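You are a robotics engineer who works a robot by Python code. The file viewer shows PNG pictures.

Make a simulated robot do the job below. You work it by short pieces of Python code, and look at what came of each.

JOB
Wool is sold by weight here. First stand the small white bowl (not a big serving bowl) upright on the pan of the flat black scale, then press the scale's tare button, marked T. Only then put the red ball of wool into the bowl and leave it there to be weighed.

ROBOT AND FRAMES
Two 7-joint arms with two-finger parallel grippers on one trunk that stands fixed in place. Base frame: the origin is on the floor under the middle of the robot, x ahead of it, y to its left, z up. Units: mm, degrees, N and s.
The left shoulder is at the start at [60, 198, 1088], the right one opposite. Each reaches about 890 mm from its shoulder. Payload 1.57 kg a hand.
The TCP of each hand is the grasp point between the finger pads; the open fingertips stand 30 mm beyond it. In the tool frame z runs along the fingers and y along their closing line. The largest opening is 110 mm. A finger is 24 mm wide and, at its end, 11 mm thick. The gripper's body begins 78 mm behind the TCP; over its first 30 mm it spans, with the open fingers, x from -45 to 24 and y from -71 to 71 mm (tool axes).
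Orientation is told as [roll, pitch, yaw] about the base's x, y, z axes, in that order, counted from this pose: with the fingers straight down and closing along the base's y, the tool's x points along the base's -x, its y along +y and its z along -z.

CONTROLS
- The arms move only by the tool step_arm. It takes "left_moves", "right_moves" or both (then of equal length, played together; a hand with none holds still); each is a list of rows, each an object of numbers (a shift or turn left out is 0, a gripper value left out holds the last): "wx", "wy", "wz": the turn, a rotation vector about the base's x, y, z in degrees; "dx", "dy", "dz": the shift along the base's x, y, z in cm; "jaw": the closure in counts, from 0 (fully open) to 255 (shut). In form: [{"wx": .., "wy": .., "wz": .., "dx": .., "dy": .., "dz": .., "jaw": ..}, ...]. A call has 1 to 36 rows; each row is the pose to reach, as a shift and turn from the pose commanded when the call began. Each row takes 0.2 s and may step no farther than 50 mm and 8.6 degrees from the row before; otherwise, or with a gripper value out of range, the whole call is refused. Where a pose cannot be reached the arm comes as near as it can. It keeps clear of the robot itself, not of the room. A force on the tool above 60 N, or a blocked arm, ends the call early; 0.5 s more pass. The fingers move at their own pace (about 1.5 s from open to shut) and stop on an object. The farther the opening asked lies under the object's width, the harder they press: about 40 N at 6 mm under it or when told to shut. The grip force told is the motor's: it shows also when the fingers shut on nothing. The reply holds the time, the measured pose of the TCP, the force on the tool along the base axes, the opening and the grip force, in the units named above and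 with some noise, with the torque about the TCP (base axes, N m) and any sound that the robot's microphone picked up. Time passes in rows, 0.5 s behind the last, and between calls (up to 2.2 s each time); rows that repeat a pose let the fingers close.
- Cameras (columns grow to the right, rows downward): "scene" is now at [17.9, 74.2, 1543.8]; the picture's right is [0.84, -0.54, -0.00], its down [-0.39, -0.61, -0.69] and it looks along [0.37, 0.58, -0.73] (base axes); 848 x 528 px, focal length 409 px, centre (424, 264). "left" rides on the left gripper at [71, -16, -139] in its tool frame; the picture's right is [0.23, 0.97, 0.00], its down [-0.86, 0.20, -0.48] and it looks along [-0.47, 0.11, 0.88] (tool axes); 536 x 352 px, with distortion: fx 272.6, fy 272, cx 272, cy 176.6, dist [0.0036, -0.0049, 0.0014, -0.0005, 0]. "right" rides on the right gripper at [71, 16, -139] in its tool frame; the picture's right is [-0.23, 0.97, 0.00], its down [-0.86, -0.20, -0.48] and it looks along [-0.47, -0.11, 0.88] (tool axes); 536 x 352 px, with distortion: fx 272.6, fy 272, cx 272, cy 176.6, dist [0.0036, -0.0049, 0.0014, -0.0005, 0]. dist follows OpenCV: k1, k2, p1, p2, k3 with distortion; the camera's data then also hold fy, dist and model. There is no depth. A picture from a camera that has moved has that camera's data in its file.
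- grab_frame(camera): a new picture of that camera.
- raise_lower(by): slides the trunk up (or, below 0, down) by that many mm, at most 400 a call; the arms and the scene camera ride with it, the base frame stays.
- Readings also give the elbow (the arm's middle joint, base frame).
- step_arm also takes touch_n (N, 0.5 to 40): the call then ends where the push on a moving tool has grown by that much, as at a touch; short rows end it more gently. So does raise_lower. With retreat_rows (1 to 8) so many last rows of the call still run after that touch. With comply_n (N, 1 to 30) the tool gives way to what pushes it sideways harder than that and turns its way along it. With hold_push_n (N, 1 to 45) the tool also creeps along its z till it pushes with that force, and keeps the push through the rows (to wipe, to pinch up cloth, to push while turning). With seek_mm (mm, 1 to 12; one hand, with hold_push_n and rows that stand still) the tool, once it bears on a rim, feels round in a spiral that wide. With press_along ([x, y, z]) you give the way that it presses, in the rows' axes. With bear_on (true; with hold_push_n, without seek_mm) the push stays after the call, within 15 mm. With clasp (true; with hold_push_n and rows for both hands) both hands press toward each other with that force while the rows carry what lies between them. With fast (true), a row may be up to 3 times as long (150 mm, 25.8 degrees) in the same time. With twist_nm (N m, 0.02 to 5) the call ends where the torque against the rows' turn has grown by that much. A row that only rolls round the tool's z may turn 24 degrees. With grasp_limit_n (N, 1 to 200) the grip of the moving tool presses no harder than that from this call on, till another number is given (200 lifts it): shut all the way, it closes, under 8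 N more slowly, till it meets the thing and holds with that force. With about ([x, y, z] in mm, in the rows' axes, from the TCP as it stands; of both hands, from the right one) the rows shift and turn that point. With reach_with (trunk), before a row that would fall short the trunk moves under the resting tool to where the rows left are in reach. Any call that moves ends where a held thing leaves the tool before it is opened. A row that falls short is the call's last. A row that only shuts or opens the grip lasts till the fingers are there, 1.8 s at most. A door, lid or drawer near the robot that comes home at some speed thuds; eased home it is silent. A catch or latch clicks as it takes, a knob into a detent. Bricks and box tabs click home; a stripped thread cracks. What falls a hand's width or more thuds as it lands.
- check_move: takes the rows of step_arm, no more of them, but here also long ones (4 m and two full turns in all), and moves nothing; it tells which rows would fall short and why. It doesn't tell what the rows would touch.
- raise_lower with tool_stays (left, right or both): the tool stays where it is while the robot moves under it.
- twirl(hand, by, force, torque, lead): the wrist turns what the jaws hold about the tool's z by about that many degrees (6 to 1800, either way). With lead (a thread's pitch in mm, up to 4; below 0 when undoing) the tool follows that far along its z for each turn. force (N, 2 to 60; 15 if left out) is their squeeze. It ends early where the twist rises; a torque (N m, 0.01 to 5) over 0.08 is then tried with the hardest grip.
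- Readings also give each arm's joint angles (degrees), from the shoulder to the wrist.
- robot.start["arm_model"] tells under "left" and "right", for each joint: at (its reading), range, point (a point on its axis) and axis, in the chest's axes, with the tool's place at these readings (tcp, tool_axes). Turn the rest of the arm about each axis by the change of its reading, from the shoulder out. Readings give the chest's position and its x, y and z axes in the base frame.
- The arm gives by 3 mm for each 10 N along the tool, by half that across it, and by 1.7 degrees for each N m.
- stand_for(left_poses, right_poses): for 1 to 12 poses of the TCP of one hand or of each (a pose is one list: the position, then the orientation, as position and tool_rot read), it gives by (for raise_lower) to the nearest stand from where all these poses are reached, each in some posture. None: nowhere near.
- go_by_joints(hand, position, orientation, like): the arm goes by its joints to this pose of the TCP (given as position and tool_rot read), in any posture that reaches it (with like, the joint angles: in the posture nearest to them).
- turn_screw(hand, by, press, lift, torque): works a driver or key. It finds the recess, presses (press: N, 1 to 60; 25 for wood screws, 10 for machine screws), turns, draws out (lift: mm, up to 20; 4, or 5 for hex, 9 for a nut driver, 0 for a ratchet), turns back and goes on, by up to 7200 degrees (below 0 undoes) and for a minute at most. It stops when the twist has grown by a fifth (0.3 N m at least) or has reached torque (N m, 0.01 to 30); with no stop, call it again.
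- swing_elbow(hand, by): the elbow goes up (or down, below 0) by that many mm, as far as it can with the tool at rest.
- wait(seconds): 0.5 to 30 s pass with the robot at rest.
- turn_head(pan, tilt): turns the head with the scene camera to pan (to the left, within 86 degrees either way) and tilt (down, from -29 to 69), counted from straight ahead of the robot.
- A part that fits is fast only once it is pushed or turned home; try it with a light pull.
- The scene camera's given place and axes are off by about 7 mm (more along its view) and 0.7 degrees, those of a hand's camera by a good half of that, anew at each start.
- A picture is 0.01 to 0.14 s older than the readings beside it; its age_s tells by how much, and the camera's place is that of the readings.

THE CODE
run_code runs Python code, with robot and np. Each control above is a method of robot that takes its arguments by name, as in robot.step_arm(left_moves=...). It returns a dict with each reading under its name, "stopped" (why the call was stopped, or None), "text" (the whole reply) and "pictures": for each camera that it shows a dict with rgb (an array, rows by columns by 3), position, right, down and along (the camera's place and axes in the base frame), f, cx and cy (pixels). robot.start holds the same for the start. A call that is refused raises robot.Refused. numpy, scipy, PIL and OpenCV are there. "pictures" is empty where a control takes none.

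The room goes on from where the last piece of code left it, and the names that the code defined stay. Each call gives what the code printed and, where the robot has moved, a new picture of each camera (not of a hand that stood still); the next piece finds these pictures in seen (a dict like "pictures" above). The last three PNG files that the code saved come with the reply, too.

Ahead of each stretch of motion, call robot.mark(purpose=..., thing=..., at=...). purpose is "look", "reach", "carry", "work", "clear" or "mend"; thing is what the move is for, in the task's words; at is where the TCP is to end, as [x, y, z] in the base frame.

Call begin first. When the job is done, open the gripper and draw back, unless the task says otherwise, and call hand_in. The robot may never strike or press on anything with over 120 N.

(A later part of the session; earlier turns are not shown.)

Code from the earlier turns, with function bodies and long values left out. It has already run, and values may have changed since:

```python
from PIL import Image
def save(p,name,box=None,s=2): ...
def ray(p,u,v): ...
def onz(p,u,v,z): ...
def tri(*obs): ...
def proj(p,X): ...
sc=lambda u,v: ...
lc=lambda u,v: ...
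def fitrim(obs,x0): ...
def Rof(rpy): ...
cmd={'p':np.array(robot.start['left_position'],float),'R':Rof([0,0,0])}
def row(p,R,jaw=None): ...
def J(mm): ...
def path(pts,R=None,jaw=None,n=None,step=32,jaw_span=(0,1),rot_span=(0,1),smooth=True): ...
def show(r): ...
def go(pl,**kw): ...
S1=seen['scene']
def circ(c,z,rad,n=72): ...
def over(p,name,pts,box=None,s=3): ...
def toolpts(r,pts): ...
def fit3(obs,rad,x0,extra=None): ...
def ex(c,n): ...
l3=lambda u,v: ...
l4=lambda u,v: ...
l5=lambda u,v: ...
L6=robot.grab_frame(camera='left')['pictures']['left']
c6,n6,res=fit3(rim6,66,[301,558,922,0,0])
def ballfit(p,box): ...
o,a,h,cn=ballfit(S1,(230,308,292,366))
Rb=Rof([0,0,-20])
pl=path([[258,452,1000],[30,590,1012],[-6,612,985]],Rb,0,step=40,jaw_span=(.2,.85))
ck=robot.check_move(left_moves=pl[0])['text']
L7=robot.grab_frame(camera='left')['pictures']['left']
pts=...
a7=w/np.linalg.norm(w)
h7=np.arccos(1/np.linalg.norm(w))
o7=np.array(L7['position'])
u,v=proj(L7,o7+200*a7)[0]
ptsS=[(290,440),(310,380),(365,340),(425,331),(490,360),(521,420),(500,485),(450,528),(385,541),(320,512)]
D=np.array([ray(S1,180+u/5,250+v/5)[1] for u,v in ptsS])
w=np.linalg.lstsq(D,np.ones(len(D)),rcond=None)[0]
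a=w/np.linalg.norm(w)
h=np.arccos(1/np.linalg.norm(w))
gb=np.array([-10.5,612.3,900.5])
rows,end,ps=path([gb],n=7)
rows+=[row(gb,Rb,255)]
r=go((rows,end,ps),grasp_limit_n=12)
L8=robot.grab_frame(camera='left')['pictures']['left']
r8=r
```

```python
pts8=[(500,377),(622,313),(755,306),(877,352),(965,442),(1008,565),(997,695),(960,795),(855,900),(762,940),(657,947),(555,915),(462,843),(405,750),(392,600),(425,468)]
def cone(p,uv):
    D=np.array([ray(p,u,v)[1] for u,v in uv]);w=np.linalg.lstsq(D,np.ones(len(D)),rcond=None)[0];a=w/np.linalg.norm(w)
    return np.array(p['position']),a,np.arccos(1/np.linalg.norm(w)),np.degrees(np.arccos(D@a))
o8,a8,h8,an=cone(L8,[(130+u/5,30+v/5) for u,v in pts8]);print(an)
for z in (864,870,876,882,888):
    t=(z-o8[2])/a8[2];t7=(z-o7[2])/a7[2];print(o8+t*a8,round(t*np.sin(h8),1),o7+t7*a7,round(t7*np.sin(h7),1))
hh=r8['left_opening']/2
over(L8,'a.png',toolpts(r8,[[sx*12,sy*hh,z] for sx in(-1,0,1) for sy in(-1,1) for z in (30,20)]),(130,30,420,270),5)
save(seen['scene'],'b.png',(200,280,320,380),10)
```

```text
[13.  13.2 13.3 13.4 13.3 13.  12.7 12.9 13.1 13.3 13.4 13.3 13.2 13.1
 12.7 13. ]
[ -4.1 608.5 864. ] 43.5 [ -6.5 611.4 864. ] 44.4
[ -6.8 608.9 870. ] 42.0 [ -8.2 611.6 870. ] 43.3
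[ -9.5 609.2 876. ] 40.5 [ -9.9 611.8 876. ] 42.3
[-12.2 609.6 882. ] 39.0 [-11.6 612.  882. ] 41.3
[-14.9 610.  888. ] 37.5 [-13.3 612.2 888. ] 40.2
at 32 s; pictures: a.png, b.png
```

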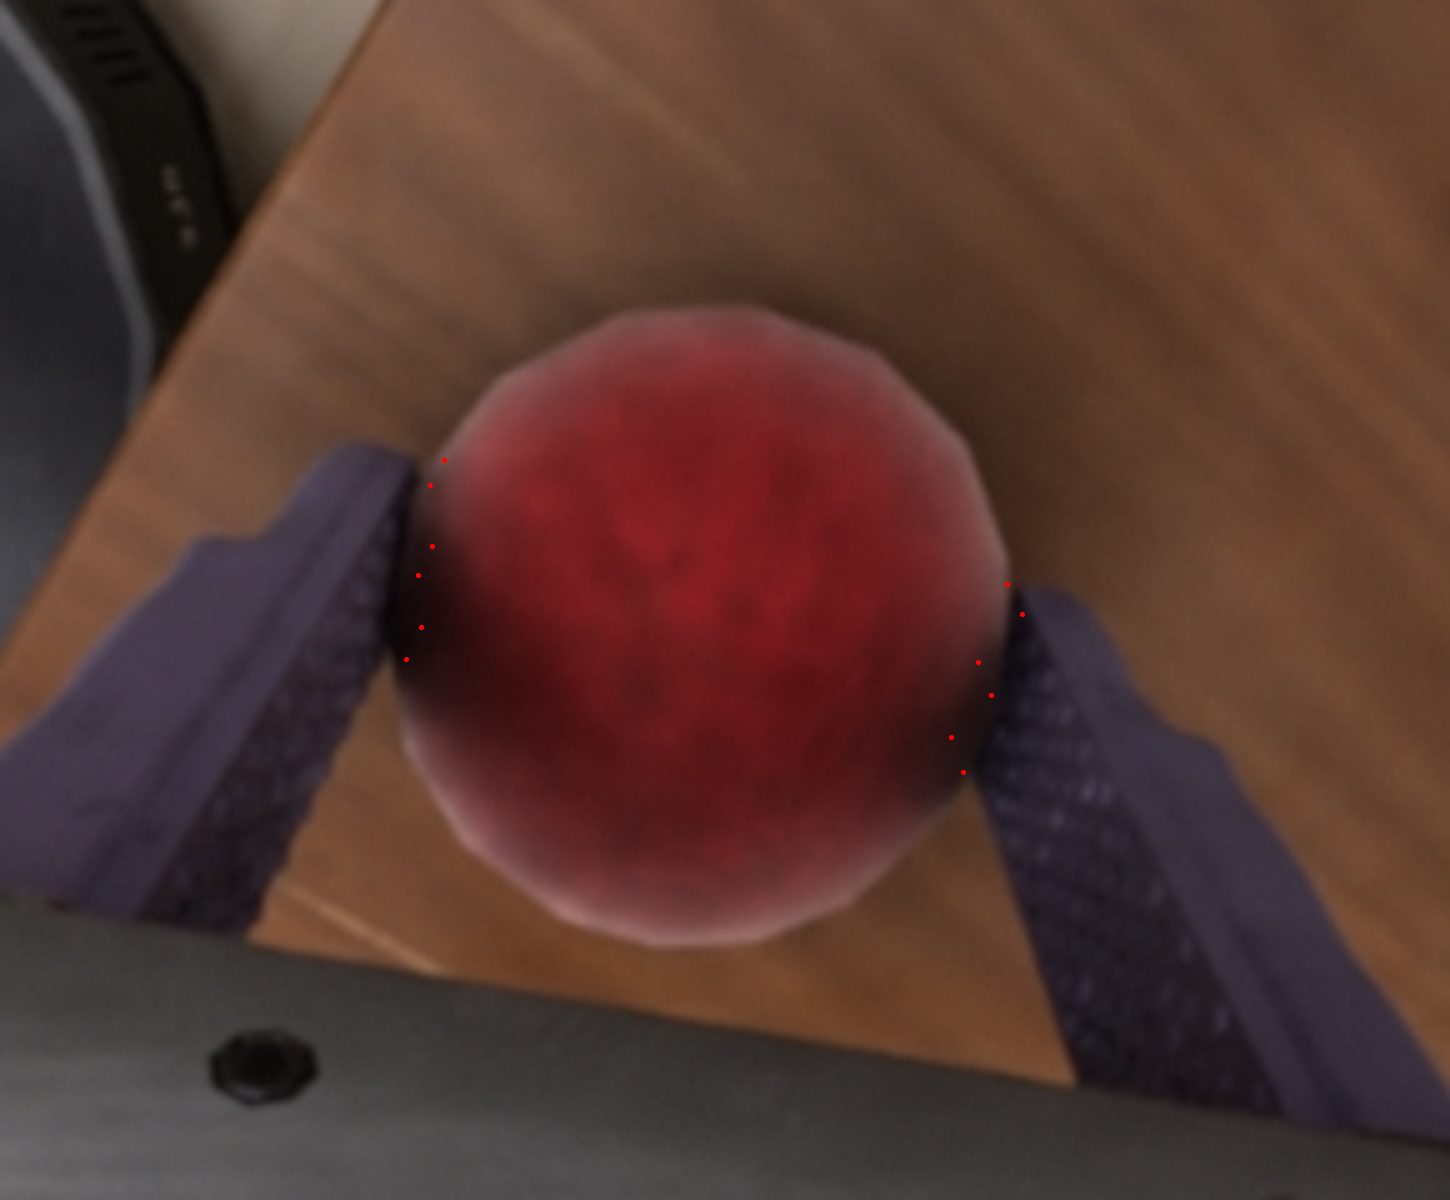

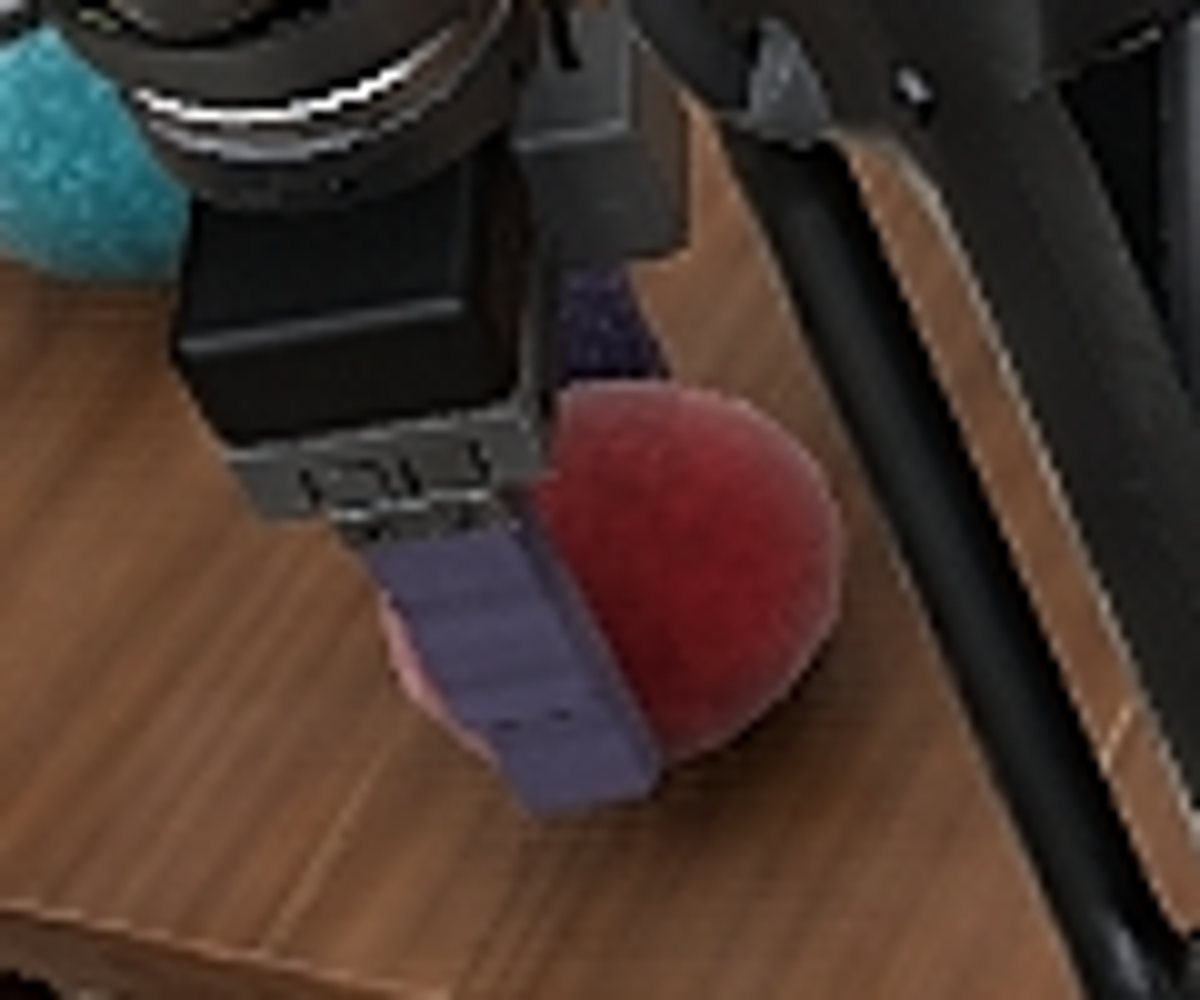

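```python
robot.mark(purpose='carry',thing='red ball of wool',at=[302.,558.5,928.])
r=go(path([gb+[2,0,28]],n=4))
L9=robot.grab_frame(camera='left')['pictures']['left'];r9=r
save(L9,'a.png',(130,30,420,270),5)
```

```text
{'stopped': None, 'time_s': 33.6, 'left_position': [-7.8, 609.7, 927.2], 'left_tool_rot': [-0.2, 0.1, -19.8], 'left_ft_force': [0.9, 0.4, 0.2], 'left_wrist_torque': [0.02, 0.02, 0.0], 'left_opening': 66.0, 'left_grip_force': 6.9, 'left_joint angles': [57.8, 0.6, -43.3, 110.8, 5.5, 49.2, -123.7], 'left_elbow': [56.2, 340.7, 1365.1], "left joints allow a turn about the tool's z of": [40.0, -290.0], 'chest position': [-0.4, 0.7, 1088.0]}
at 34 s; pictures: scene, left, a.png
```

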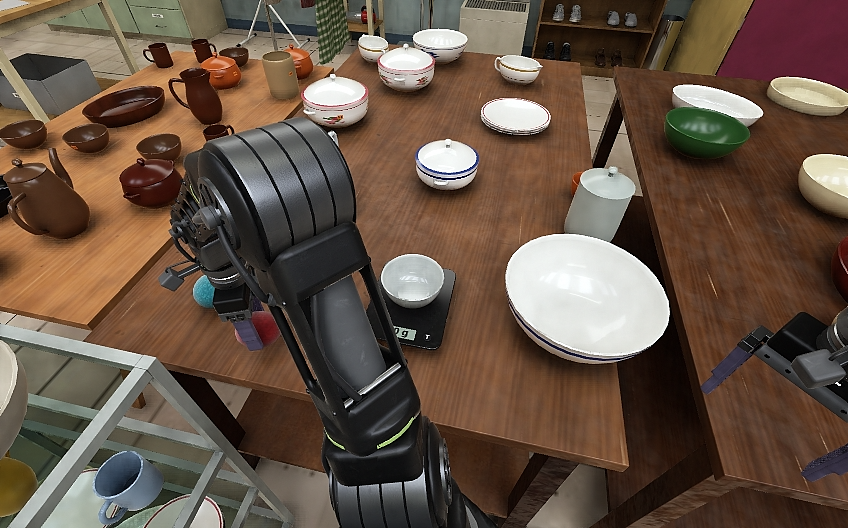

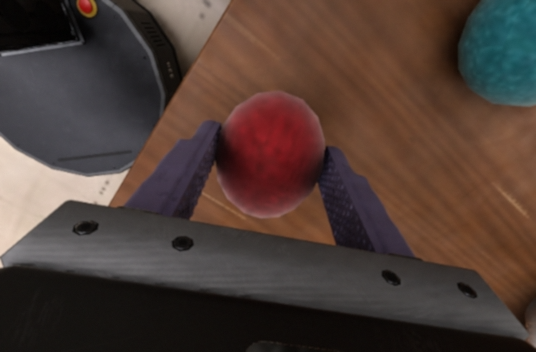

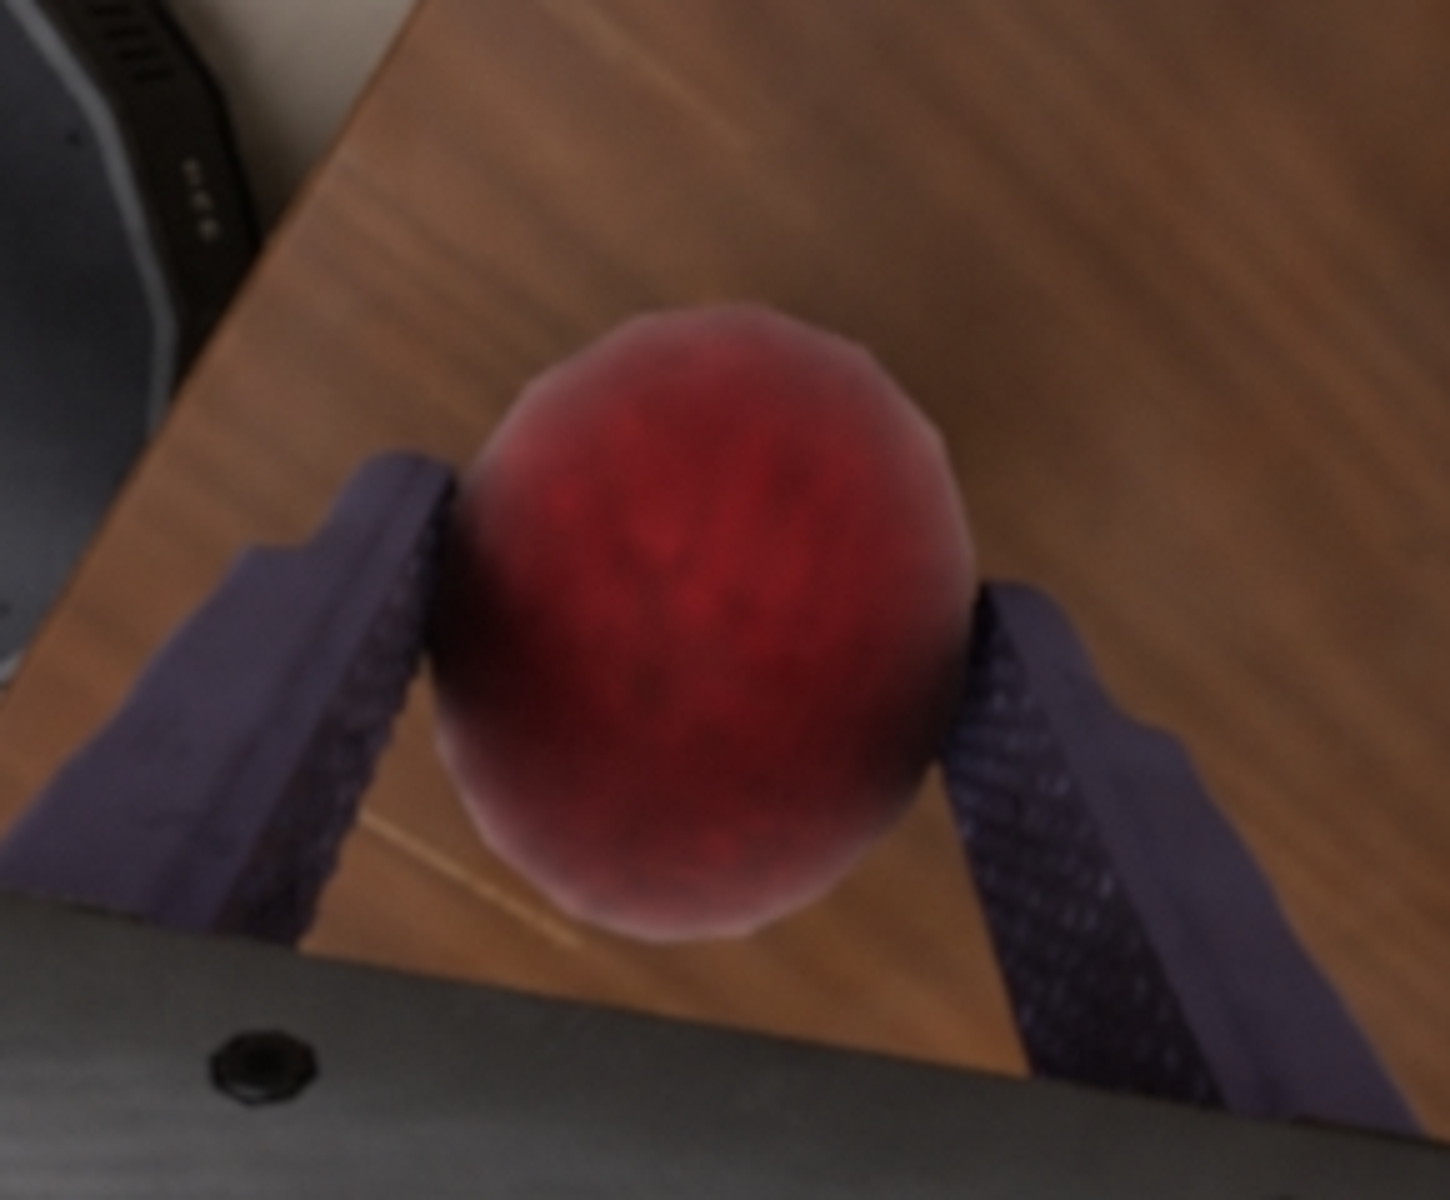

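```python
robot.mark(purpose='carry',thing='red ball of wool',at=[302.,558.5,928.])
pl=path([[10,609,1020],[296,560,1035],[302,558.5,985]],step=38)
print(pl[2])
r=go(pl,grasp_limit_n=8)
L10=robot.grab_frame(camera='left')['pictures']['left'];r10=r
over(L10,'a.png',circ(c6,c6[2],66),(130,0,420,240),5)
```

```text
[[  -7.6  612.1  932.8]
 [  -5.1  611.7  945.1]
 [  -0.8  610.9  964.1]
 [   9.1  609.2  987. ]
 [  31.8  605.3 1005.6]
 [  62.9  599.9 1016.1]
 [  97.4  594.  1022.5]
 [ 133.5  587.8 1026.3]
 [ 169.7  581.6 1028.3]
 [ 204.8  575.6 1029.2]
 [ 237.7  570.  1028.7]
 [ 267.   564.9 1026.1]
 [ 290.4  560.8 1018. ]
 [ 299.8  559.  1001.8]
 [ 301.5  558.6  989.4]
 [ 302.   558.5  985. ]]
{'stopped': None, 'time_s': 37.7, 'left_position': [302.1, 556.6, 986.4], 'left_tool_rot': [0.1, 0.1, -20.3], 'left_ft_force': [-0.7, 0.7, -0.2], 'left_wrist_torque': [-0.03, 0.03, -0.02], 'left_opening': 59.5, 'left_grip_force': 5.3, 'left_joint angles': [40.3, 1.2, -9.7, 103.9, -14.6, 60.1, -64.7], 'left_elbow': [87.4, 333.2, 1363.7], "left joints allow a turn about the tool's z of": [100.0, -230.0], 'chest position': [0.9, 0.7, 1087.3]}
at 38 s; pictures: scene, left, a.png
```

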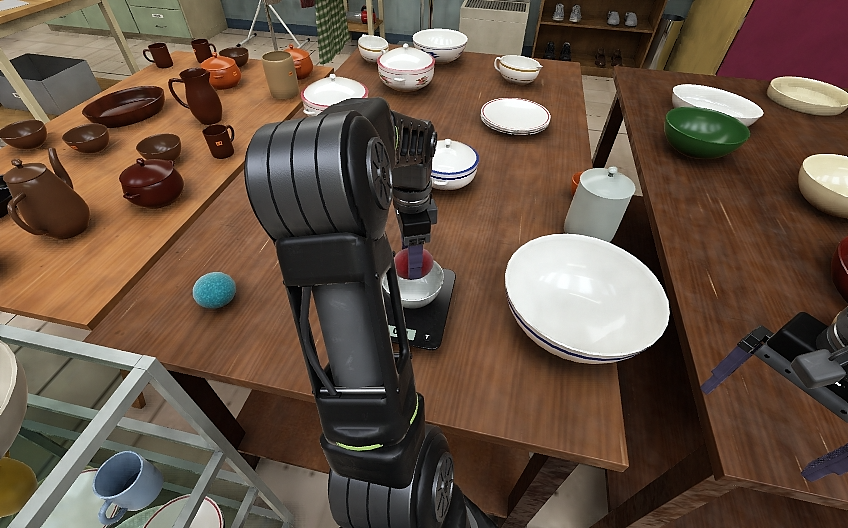

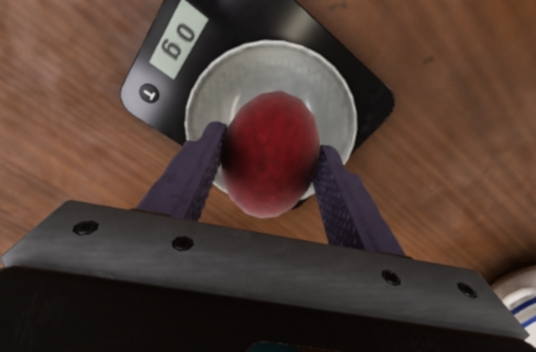

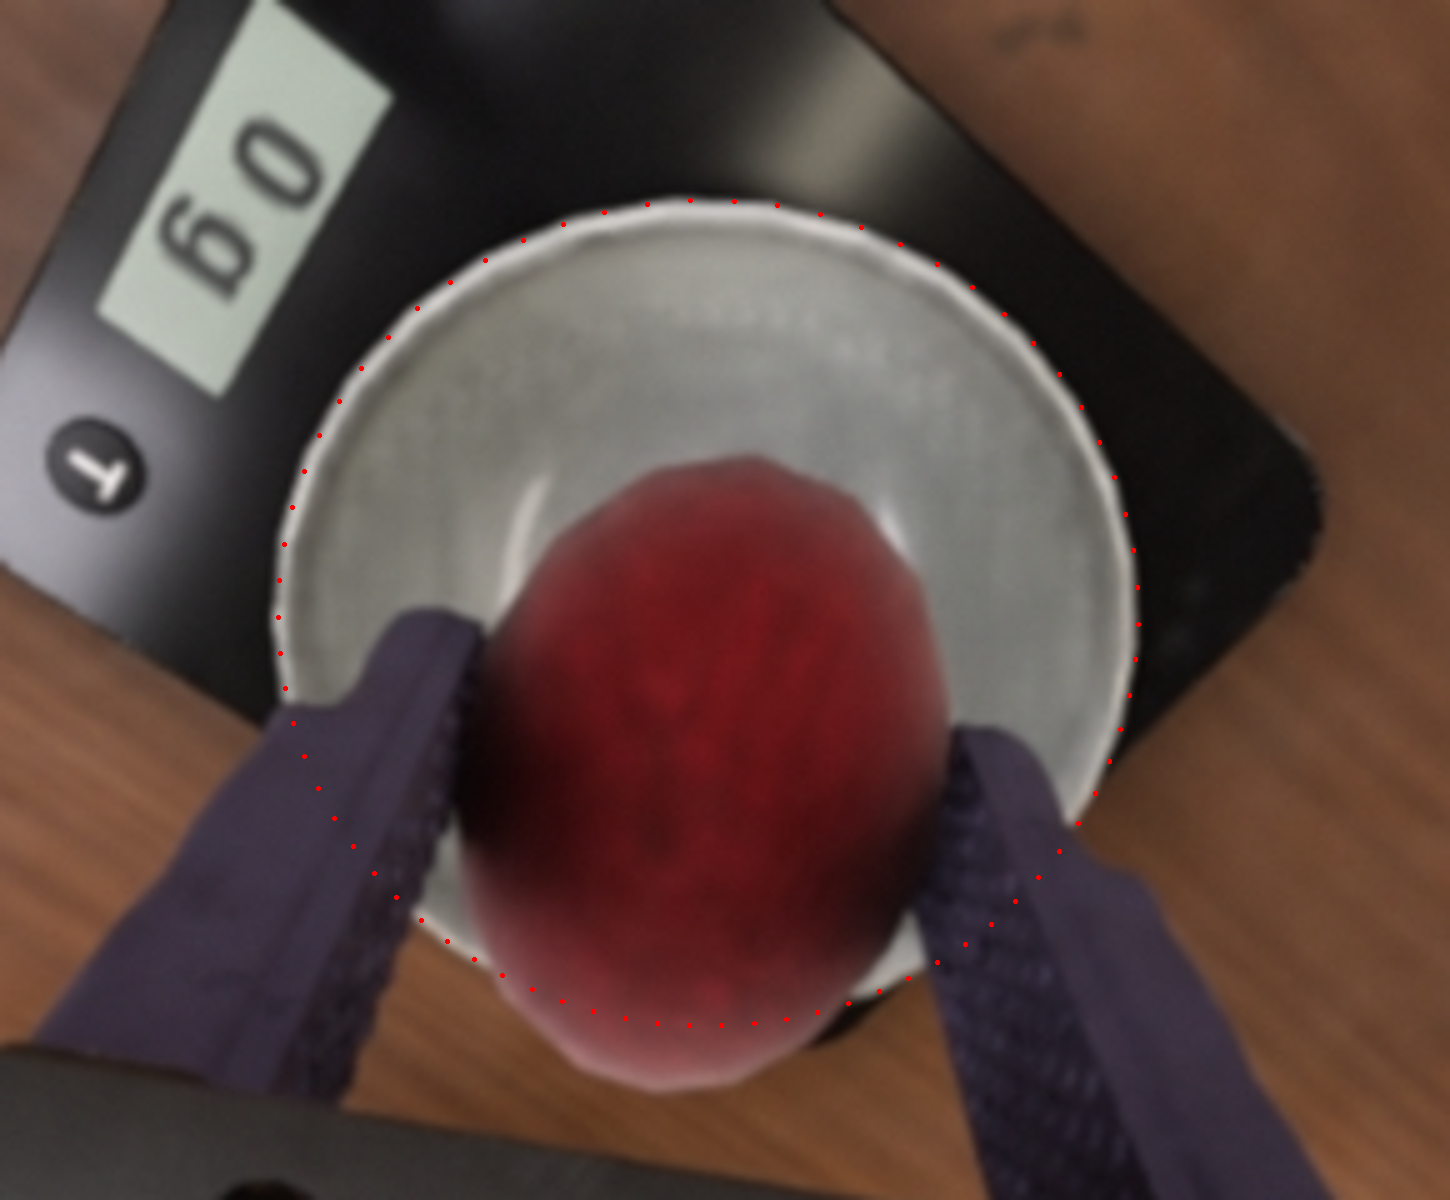

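```python
robot.mark(purpose='carry',thing='red ball of wool',at=[302.,558.5,927.])
zs=list(np.arange(980,936,-5.))+list(np.arange(937,918,-1.5))
rows=[row([302,558.8,z],Rb) for z in zs]
r=go((rows,dict(p=np.array([302,558.8,zs[-1]])),None),touch_n=1.5)
L11=robot.grab_frame(camera='left')['pictures']['left']
save(L11,'a.png',(110,0,420,260),5)
```

```text
{'stopped': "stopped in row 20 (left hand): the force on the tool changed by as much as was asked; the commanded pose now lies on the row's line, as far along as the tool got", 'time_s': 42.3, 'left_position': [303.2, 559.3, 923.6], 'left_tool_rot': [0.1, 0.1, -20.3], 'left_ft_force': [-1.2, 0.5, 0.7], 'left_wrist_torque': [-0.02, 0.02, 0.02], 'left_opening': 59.5, 'left_grip_force': 5.3, 'left_joint angles': [41.5, 6.7, -11.1, 107.4, -14.2, 50.8, -65.0], 'left_elbow': [109.8, 351.1, 1354.4], "left joints allow a turn about the tool's z of": [110.0, -240.0], 'chest position': [0.9, 0.7, 1087.3]}
at 42 s; pictures: scene, left, a.png
```

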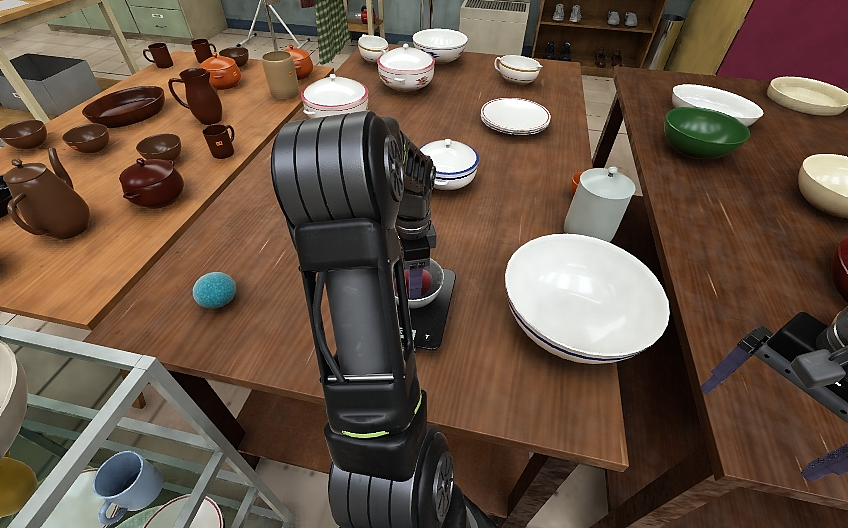

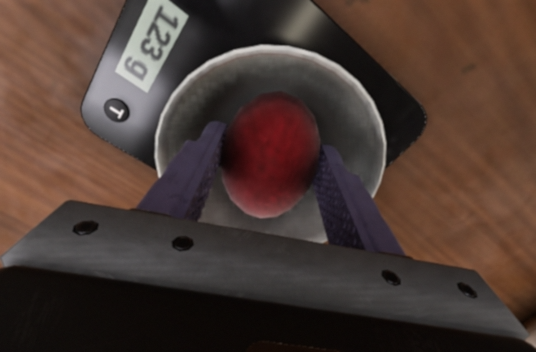

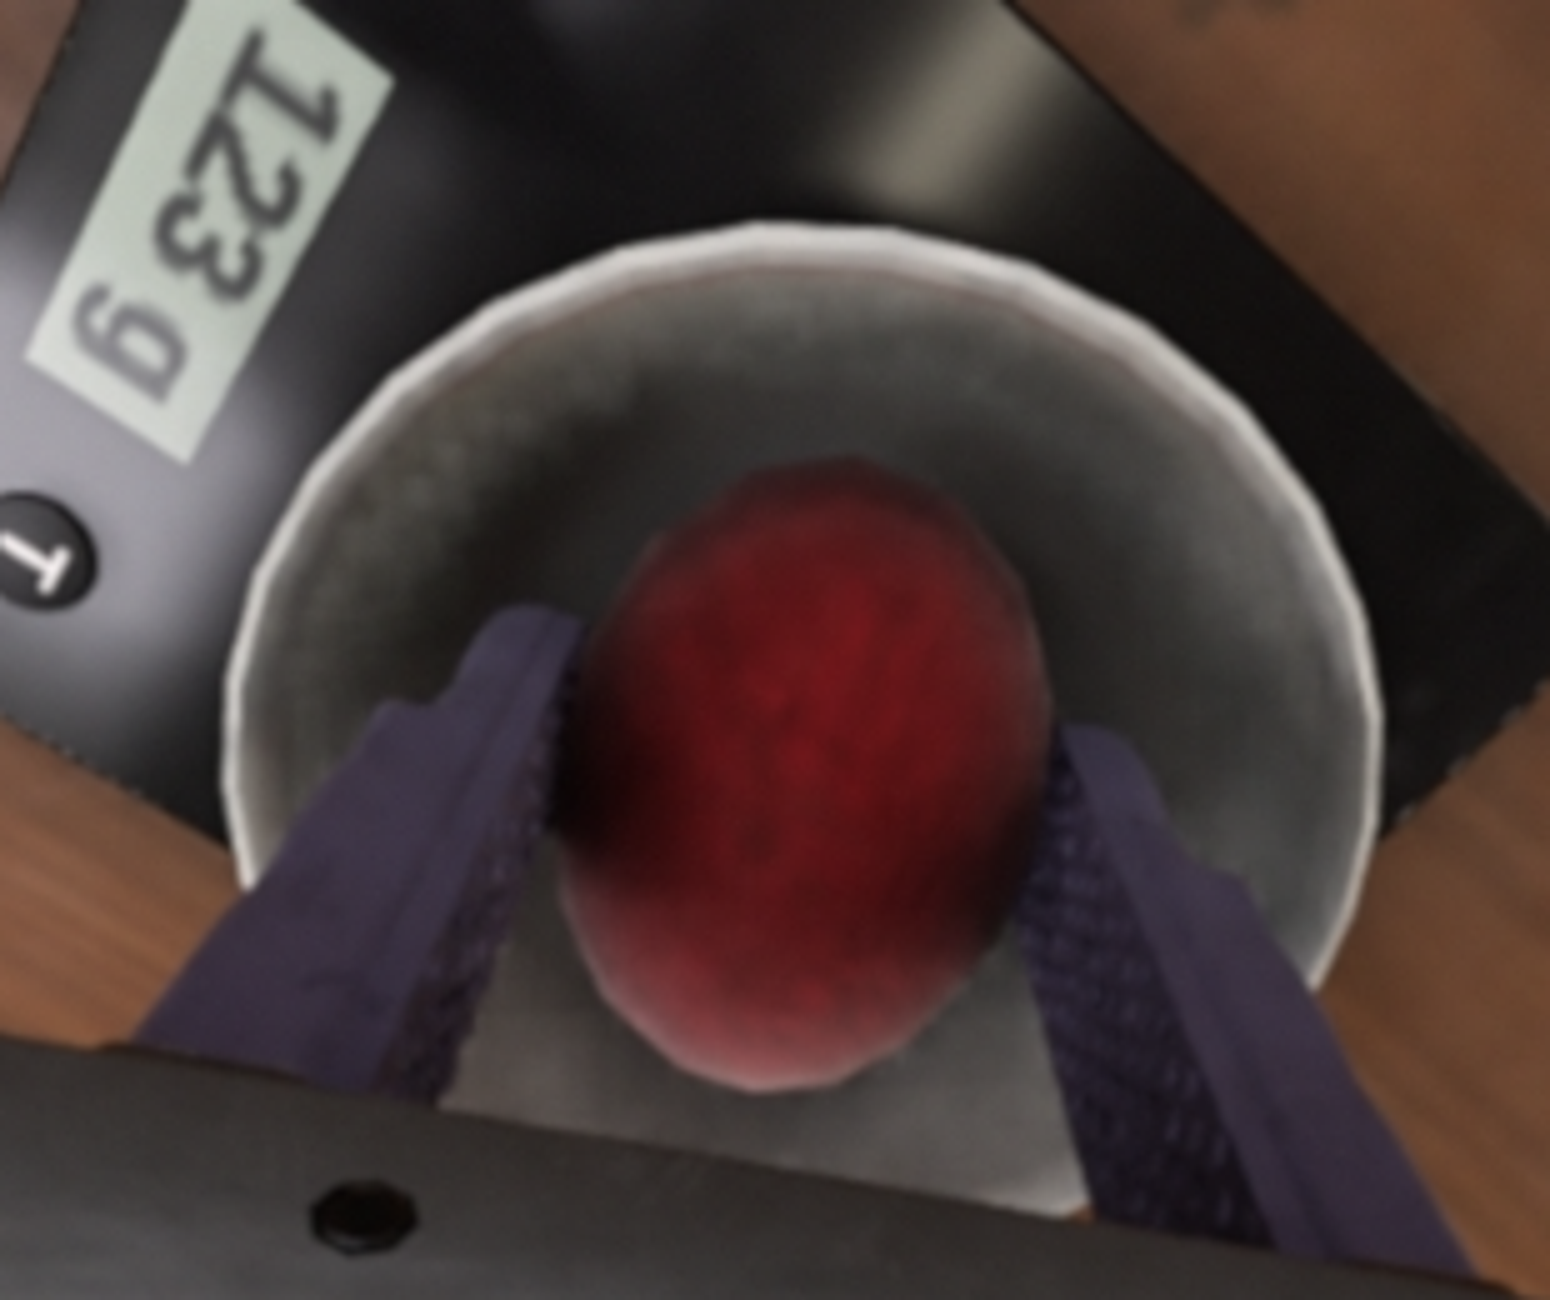

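```python
p0=cmd['p'].copy()
robot.mark(purpose='clear',thing='red ball of wool',at=[float(p0[0]),float(p0[1]),1080.])
rows=[row(p0,Rb,J(78))]+[row(p0+[0,0,d],Rb,J(o_)) for d,o_ in [(2,84),(5,84),(8,88),(12,88),(18,88)]]
r=go((rows,dict(p=p0+[0,0,18],jaw=J(88)),None))
save(robot.grab_frame(camera='left')['pictures']['left'],'a.png',(110,0,420,260),3)
assert not r['stopped'] and r['left_opening']>85 and r['left_grip_force']<1
r=go(path([[p0[0],p0[1],1080]],jaw=0,jaw_span=(.2,.8),n=8))
save(robot.grab_frame(camera='left')['pictures']['left'],'b.png',(110,0,420,260),4)
```

```text
{'stopped': None, 'time_s': 44.5, 'left_position': [302.9, 557.6, 942.3], 'left_tool_rot': [0.3, 0.2, -20.2], 'left_ft_force': [-0.1, -1.0, -3.0], 'left_wrist_torque': [-0.01, 0.03, 0.0], 'left_opening': 82.3, 'left_grip_force': 0.0, 'left_joint angles': [40.9, 4.7, -10.8, 106.9, -14.6, 53.2, -64.5], 'left_elbow': [98.3, 348.0, 1359.1], "left joints allow a turn about the tool's z of": [110.0, -240.0], 'chest position': [1.0, 0.8, 1087.3]}
Traceback (most recent call last):
  File "code26", line 7, in <module>
    assert not r['stopped'] and r['left_opening']>85 and r['left_grip_force']<1
           ^^^^^^^^^^^^^^^^^^^^^^^^^^^^^^^^^^^^^^^^^^^^^^^^^^^^^^^^^^^^^^^^^^^^
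AssertionError
at 45 s; pictures: scene, left, a.png
```

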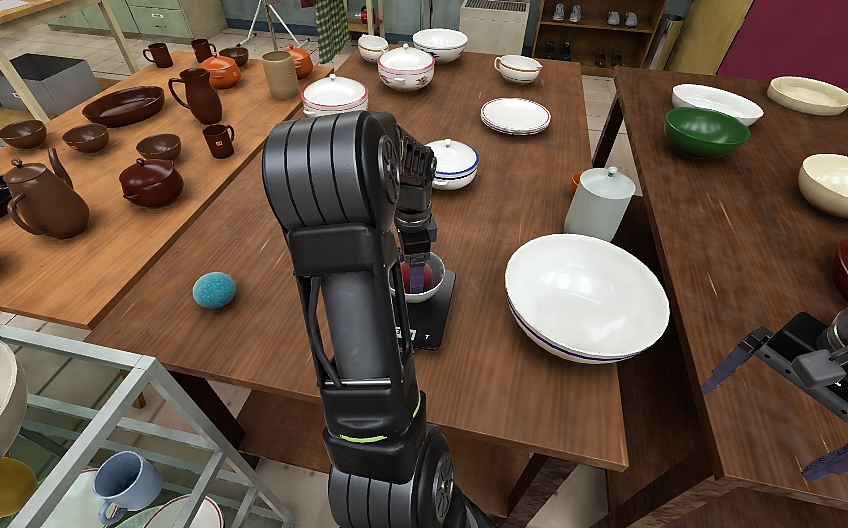

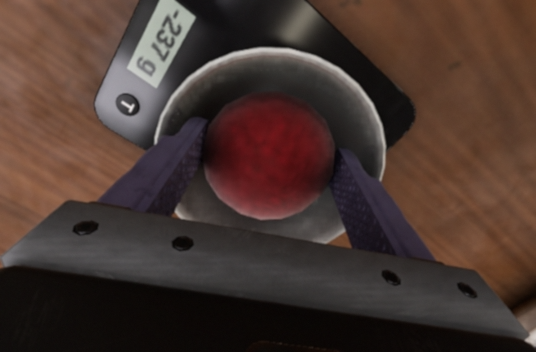

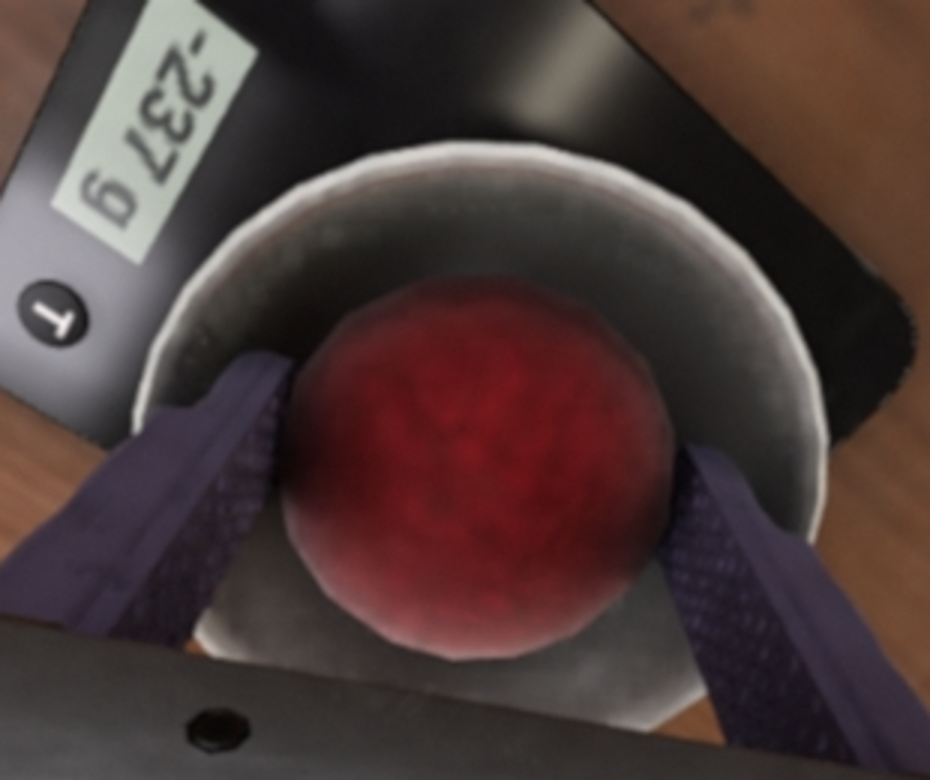

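```python
p1=cmd['p'].copy();print(p1)
robot.mark(purpose='mend',thing='small white bowl',at=[float(p1[0]),float(p1[1]),925.])
ds=[2,5,8,11]+list(np.arange(12.2,21.5,1.2))
rows=[row(p1-[0,0,d],Rb) for d in ds]
r=go((rows,dict(p=p1-[0,0,ds[-1]]),None),touch_n=3.0)
save(robot.grab_frame(camera='left')['pictures']['left'],'a.png',(90,0,430,260),4)
```

```text
[303.2 559.3 941.6]
{'stopped': "stopped in row 12 (left hand): the force on the tool changed by as much as was asked; the commanded pose now lies on the row's line, as far along as the tool got", 'time_s': 47.6, 'left_position': [302.6, 557.6, 924.0], 'left_tool_rot': [0.1, 0.3, -20.3], 'left_ft_force': [-1.7, 0.1, 0.4], 'left_wrist_torque': [-0.08, 0.07, -0.05], 'left_opening': 82.2, 'left_grip_force': 0.0, 'left_joint angles': [41.3, 6.7, -11.3, 107.5, -14.3, 50.6, -65.0], 'left_elbow': [108.4, 352.1, 1353.2], "left joints allow a turn about the tool's z of": [110.0, -240.0], 'chest position': [0.8, 0.7, 1087.3]}
at 48 s; pictures: scene, left, a.png
```

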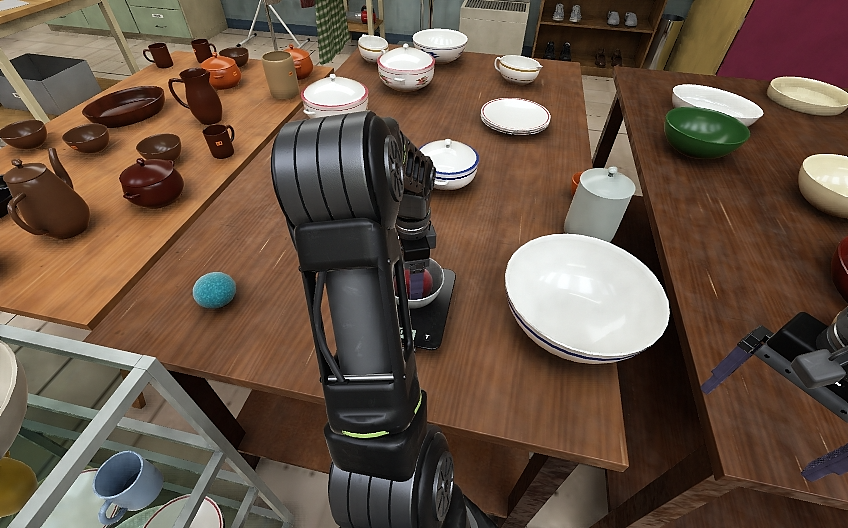

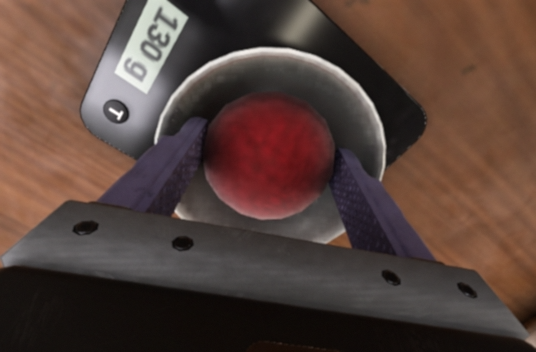

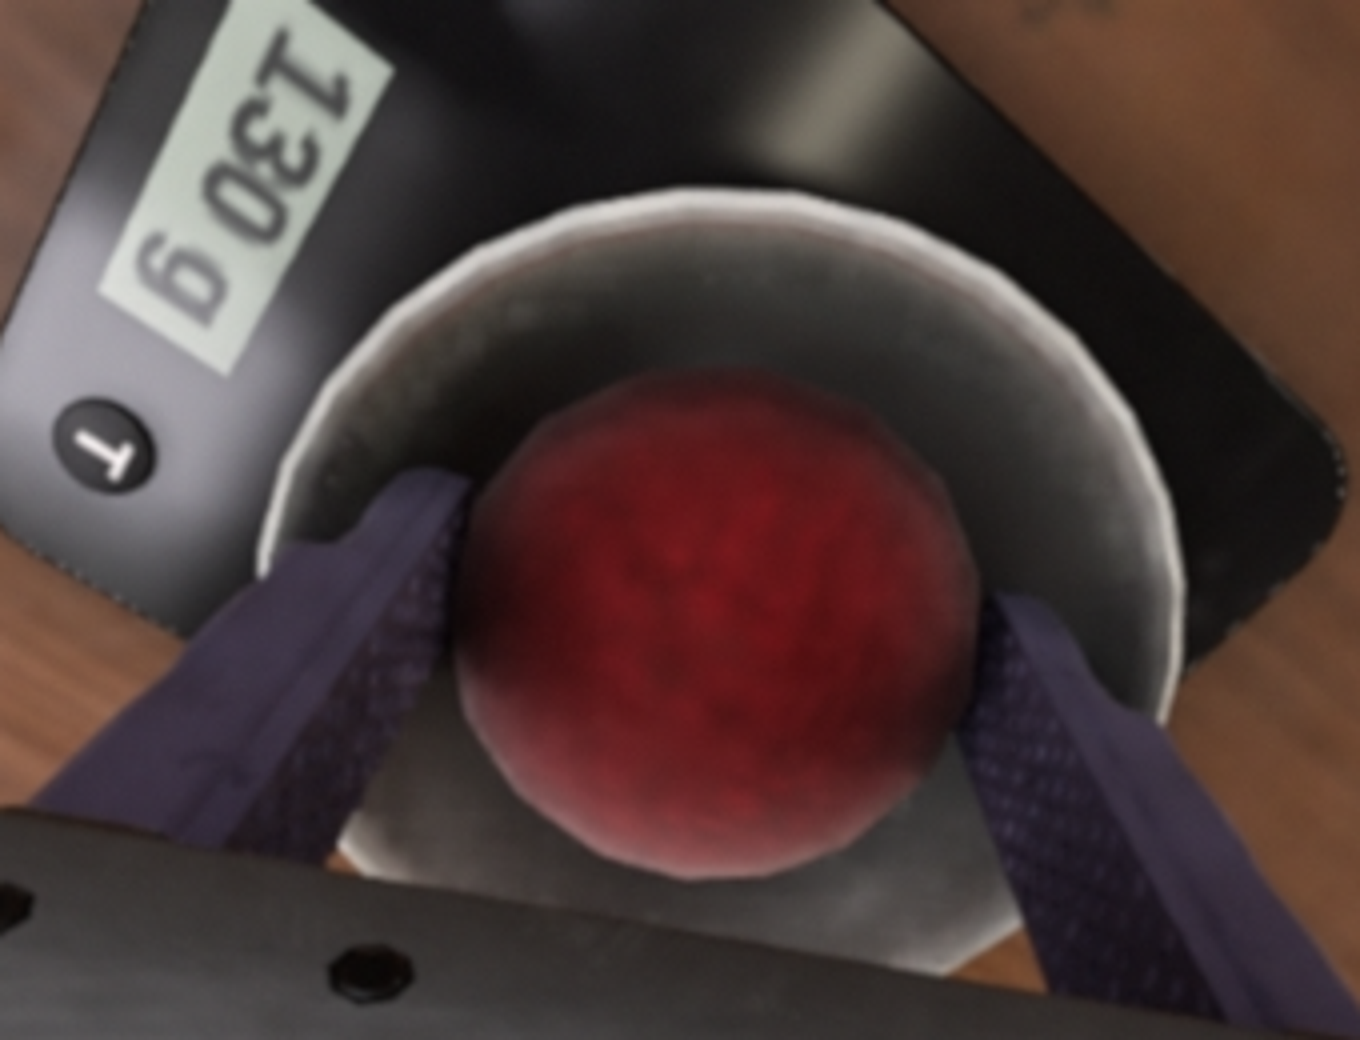

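```python
p2=cmd['p'].copy()
robot.mark(purpose='mend',thing='red ball of wool',at=[float(p2[0]),float(p2[1]),float(p2[2]+14)])
rows=[row(p2,Rb,J(77))]+[row(p2+[0,0,d],Rb,J(77)) for d in (2,6,11,14)]
r=go((rows,dict(p=p2+[0,0,14],jaw=J(77)),None))
save(robot.grab_frame(camera='left')['pictures']['left'],'a.png',(90,0,430,260),4)
```

```text
{'stopped': None, 'time_s': 50.0, 'left_position': [301.7, 558.6, 937.9], 'left_tool_rot': [-0.2, 0.1, -19.8], 'left_ft_force': [-0.1, -0.2, 0.5], 'left_wrist_torque': [0.02, -0.02, 0.02], 'left_opening': 76.4, 'left_grip_force': 0.1, 'left_joint angles': [41.0, 5.4, -11.2, 106.6, -14.1, 53.0, -64.8], 'left_elbow': [105.1, 346.3, 1358.0], "left joints allow a turn about the tool's z of": [110.0, -240.0], 'chest position': [0.9, 0.7, 1087.3]}
at 50 s; pictures: scene, left, a.png
```

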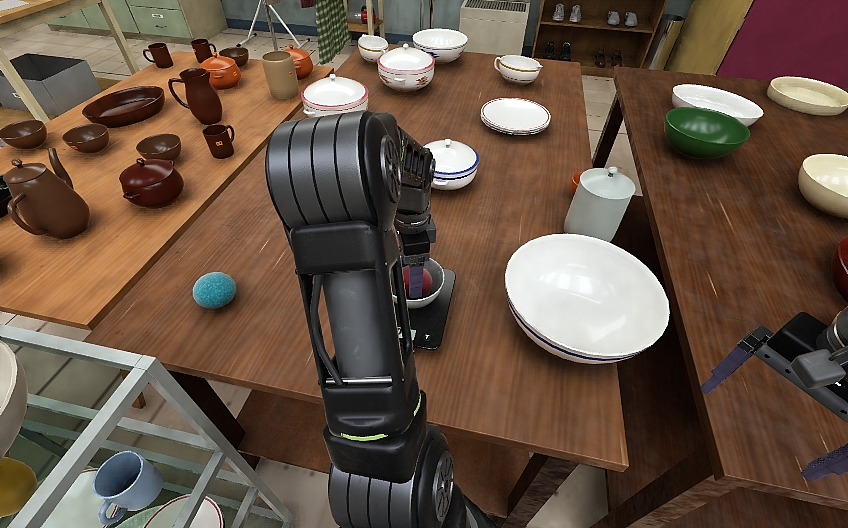

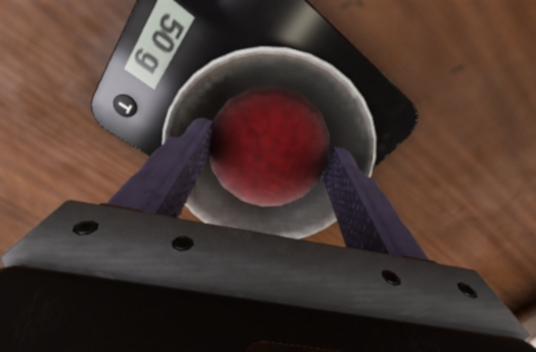

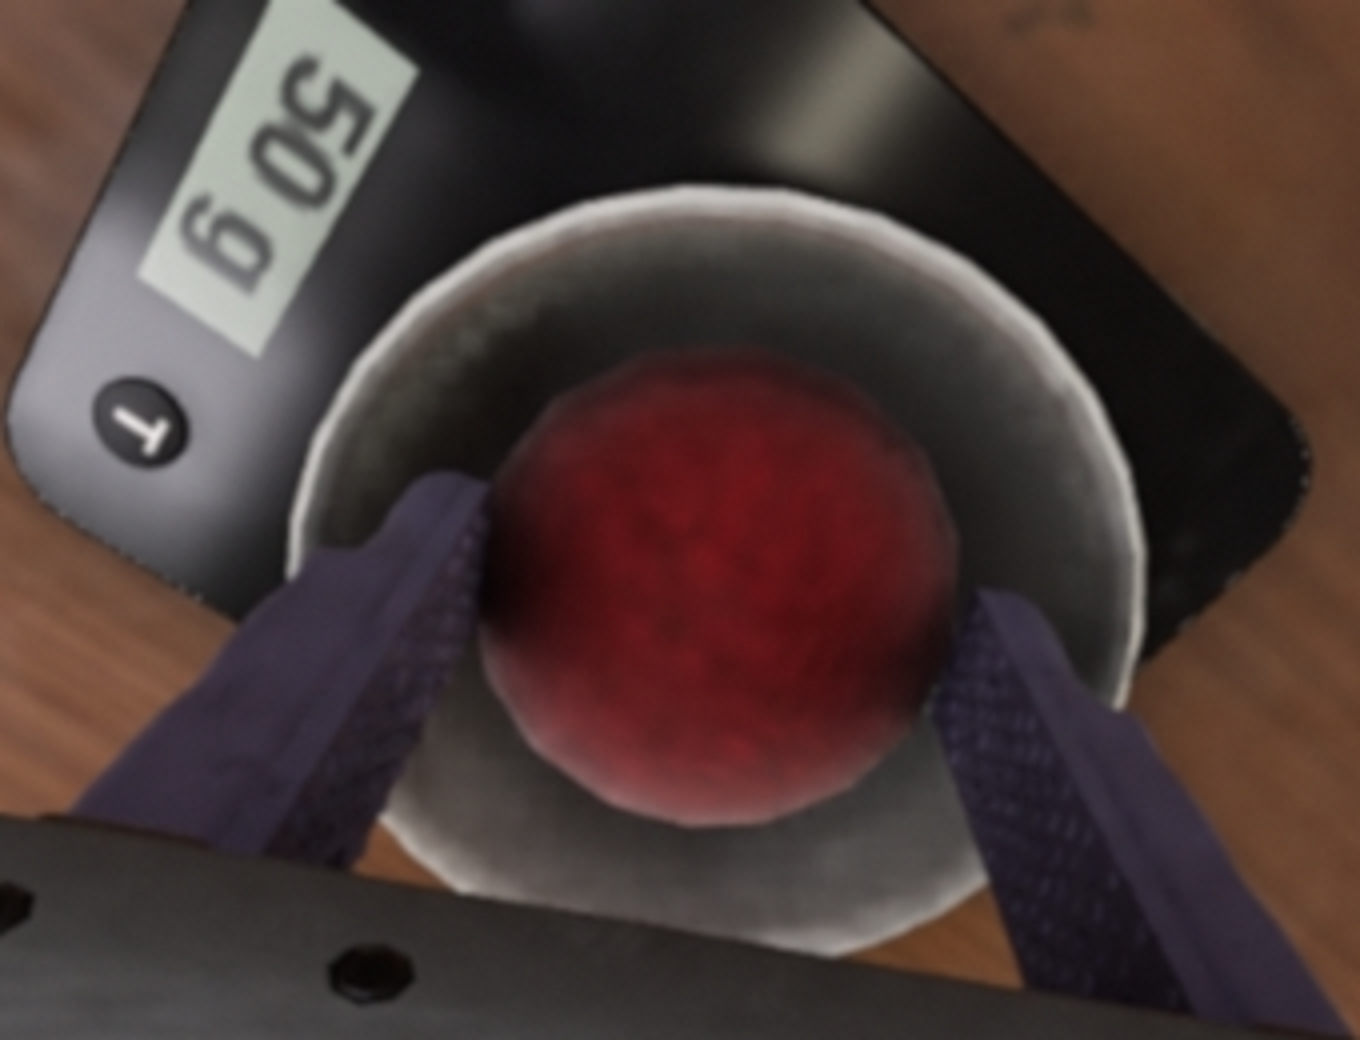

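```python
p3=cmd['p'].copy()
robot.mark(purpose='clear',thing='red ball of wool',at=[float(p3[0]),float(p3[1]),1085.])
r=go(path([[p3[0],p3[1],1085]],jaw=0,jaw_span=(.3,.85),n=9))
Lf=robot.grab_frame(camera='left')['pictures']['left'];Sf=robot.grab_frame(camera='scene')['pictures']['scene']
over(Lf,'a.png',circ(c6,c6[2],66),(130,0,400,220),5)
d=np.abs(np.asarray(Sf['rgb']).astype(int)-np.asarray(S1['rgb']).astype(int)).clip(0,255).astype(np.uint8)
Image.fromarray(d).save('b.png')
save(Sf,'c.png',(340,200,500,370),6)
```

```text
{'stopped': None, 'time_s': 52.3, 'left_position': [302.8, 558.1, 1085.9], 'left_tool_rot': [0.0, 0.1, -20.1], 'left_ft_force': [-0.2, 0.4, 0.1], 'left_wrist_torque': [0.03, 0.02, -0.01], 'left_opening': 109.5, 'left_grip_force': 0.0, 'left_joint angles': [37.1, -3.9, -8.6, 93.2, -14.9, 76.4, -64.2], 'left_elbow': [65.8, 320.4, 1372.3], "left joints allow a turn about the tool's z of": [110.0, -230.0], 'chest position': [0.9, 0.7, 1087.3]}
at 52 s; pictures: scene, left, a.png, b.png, c.png
```

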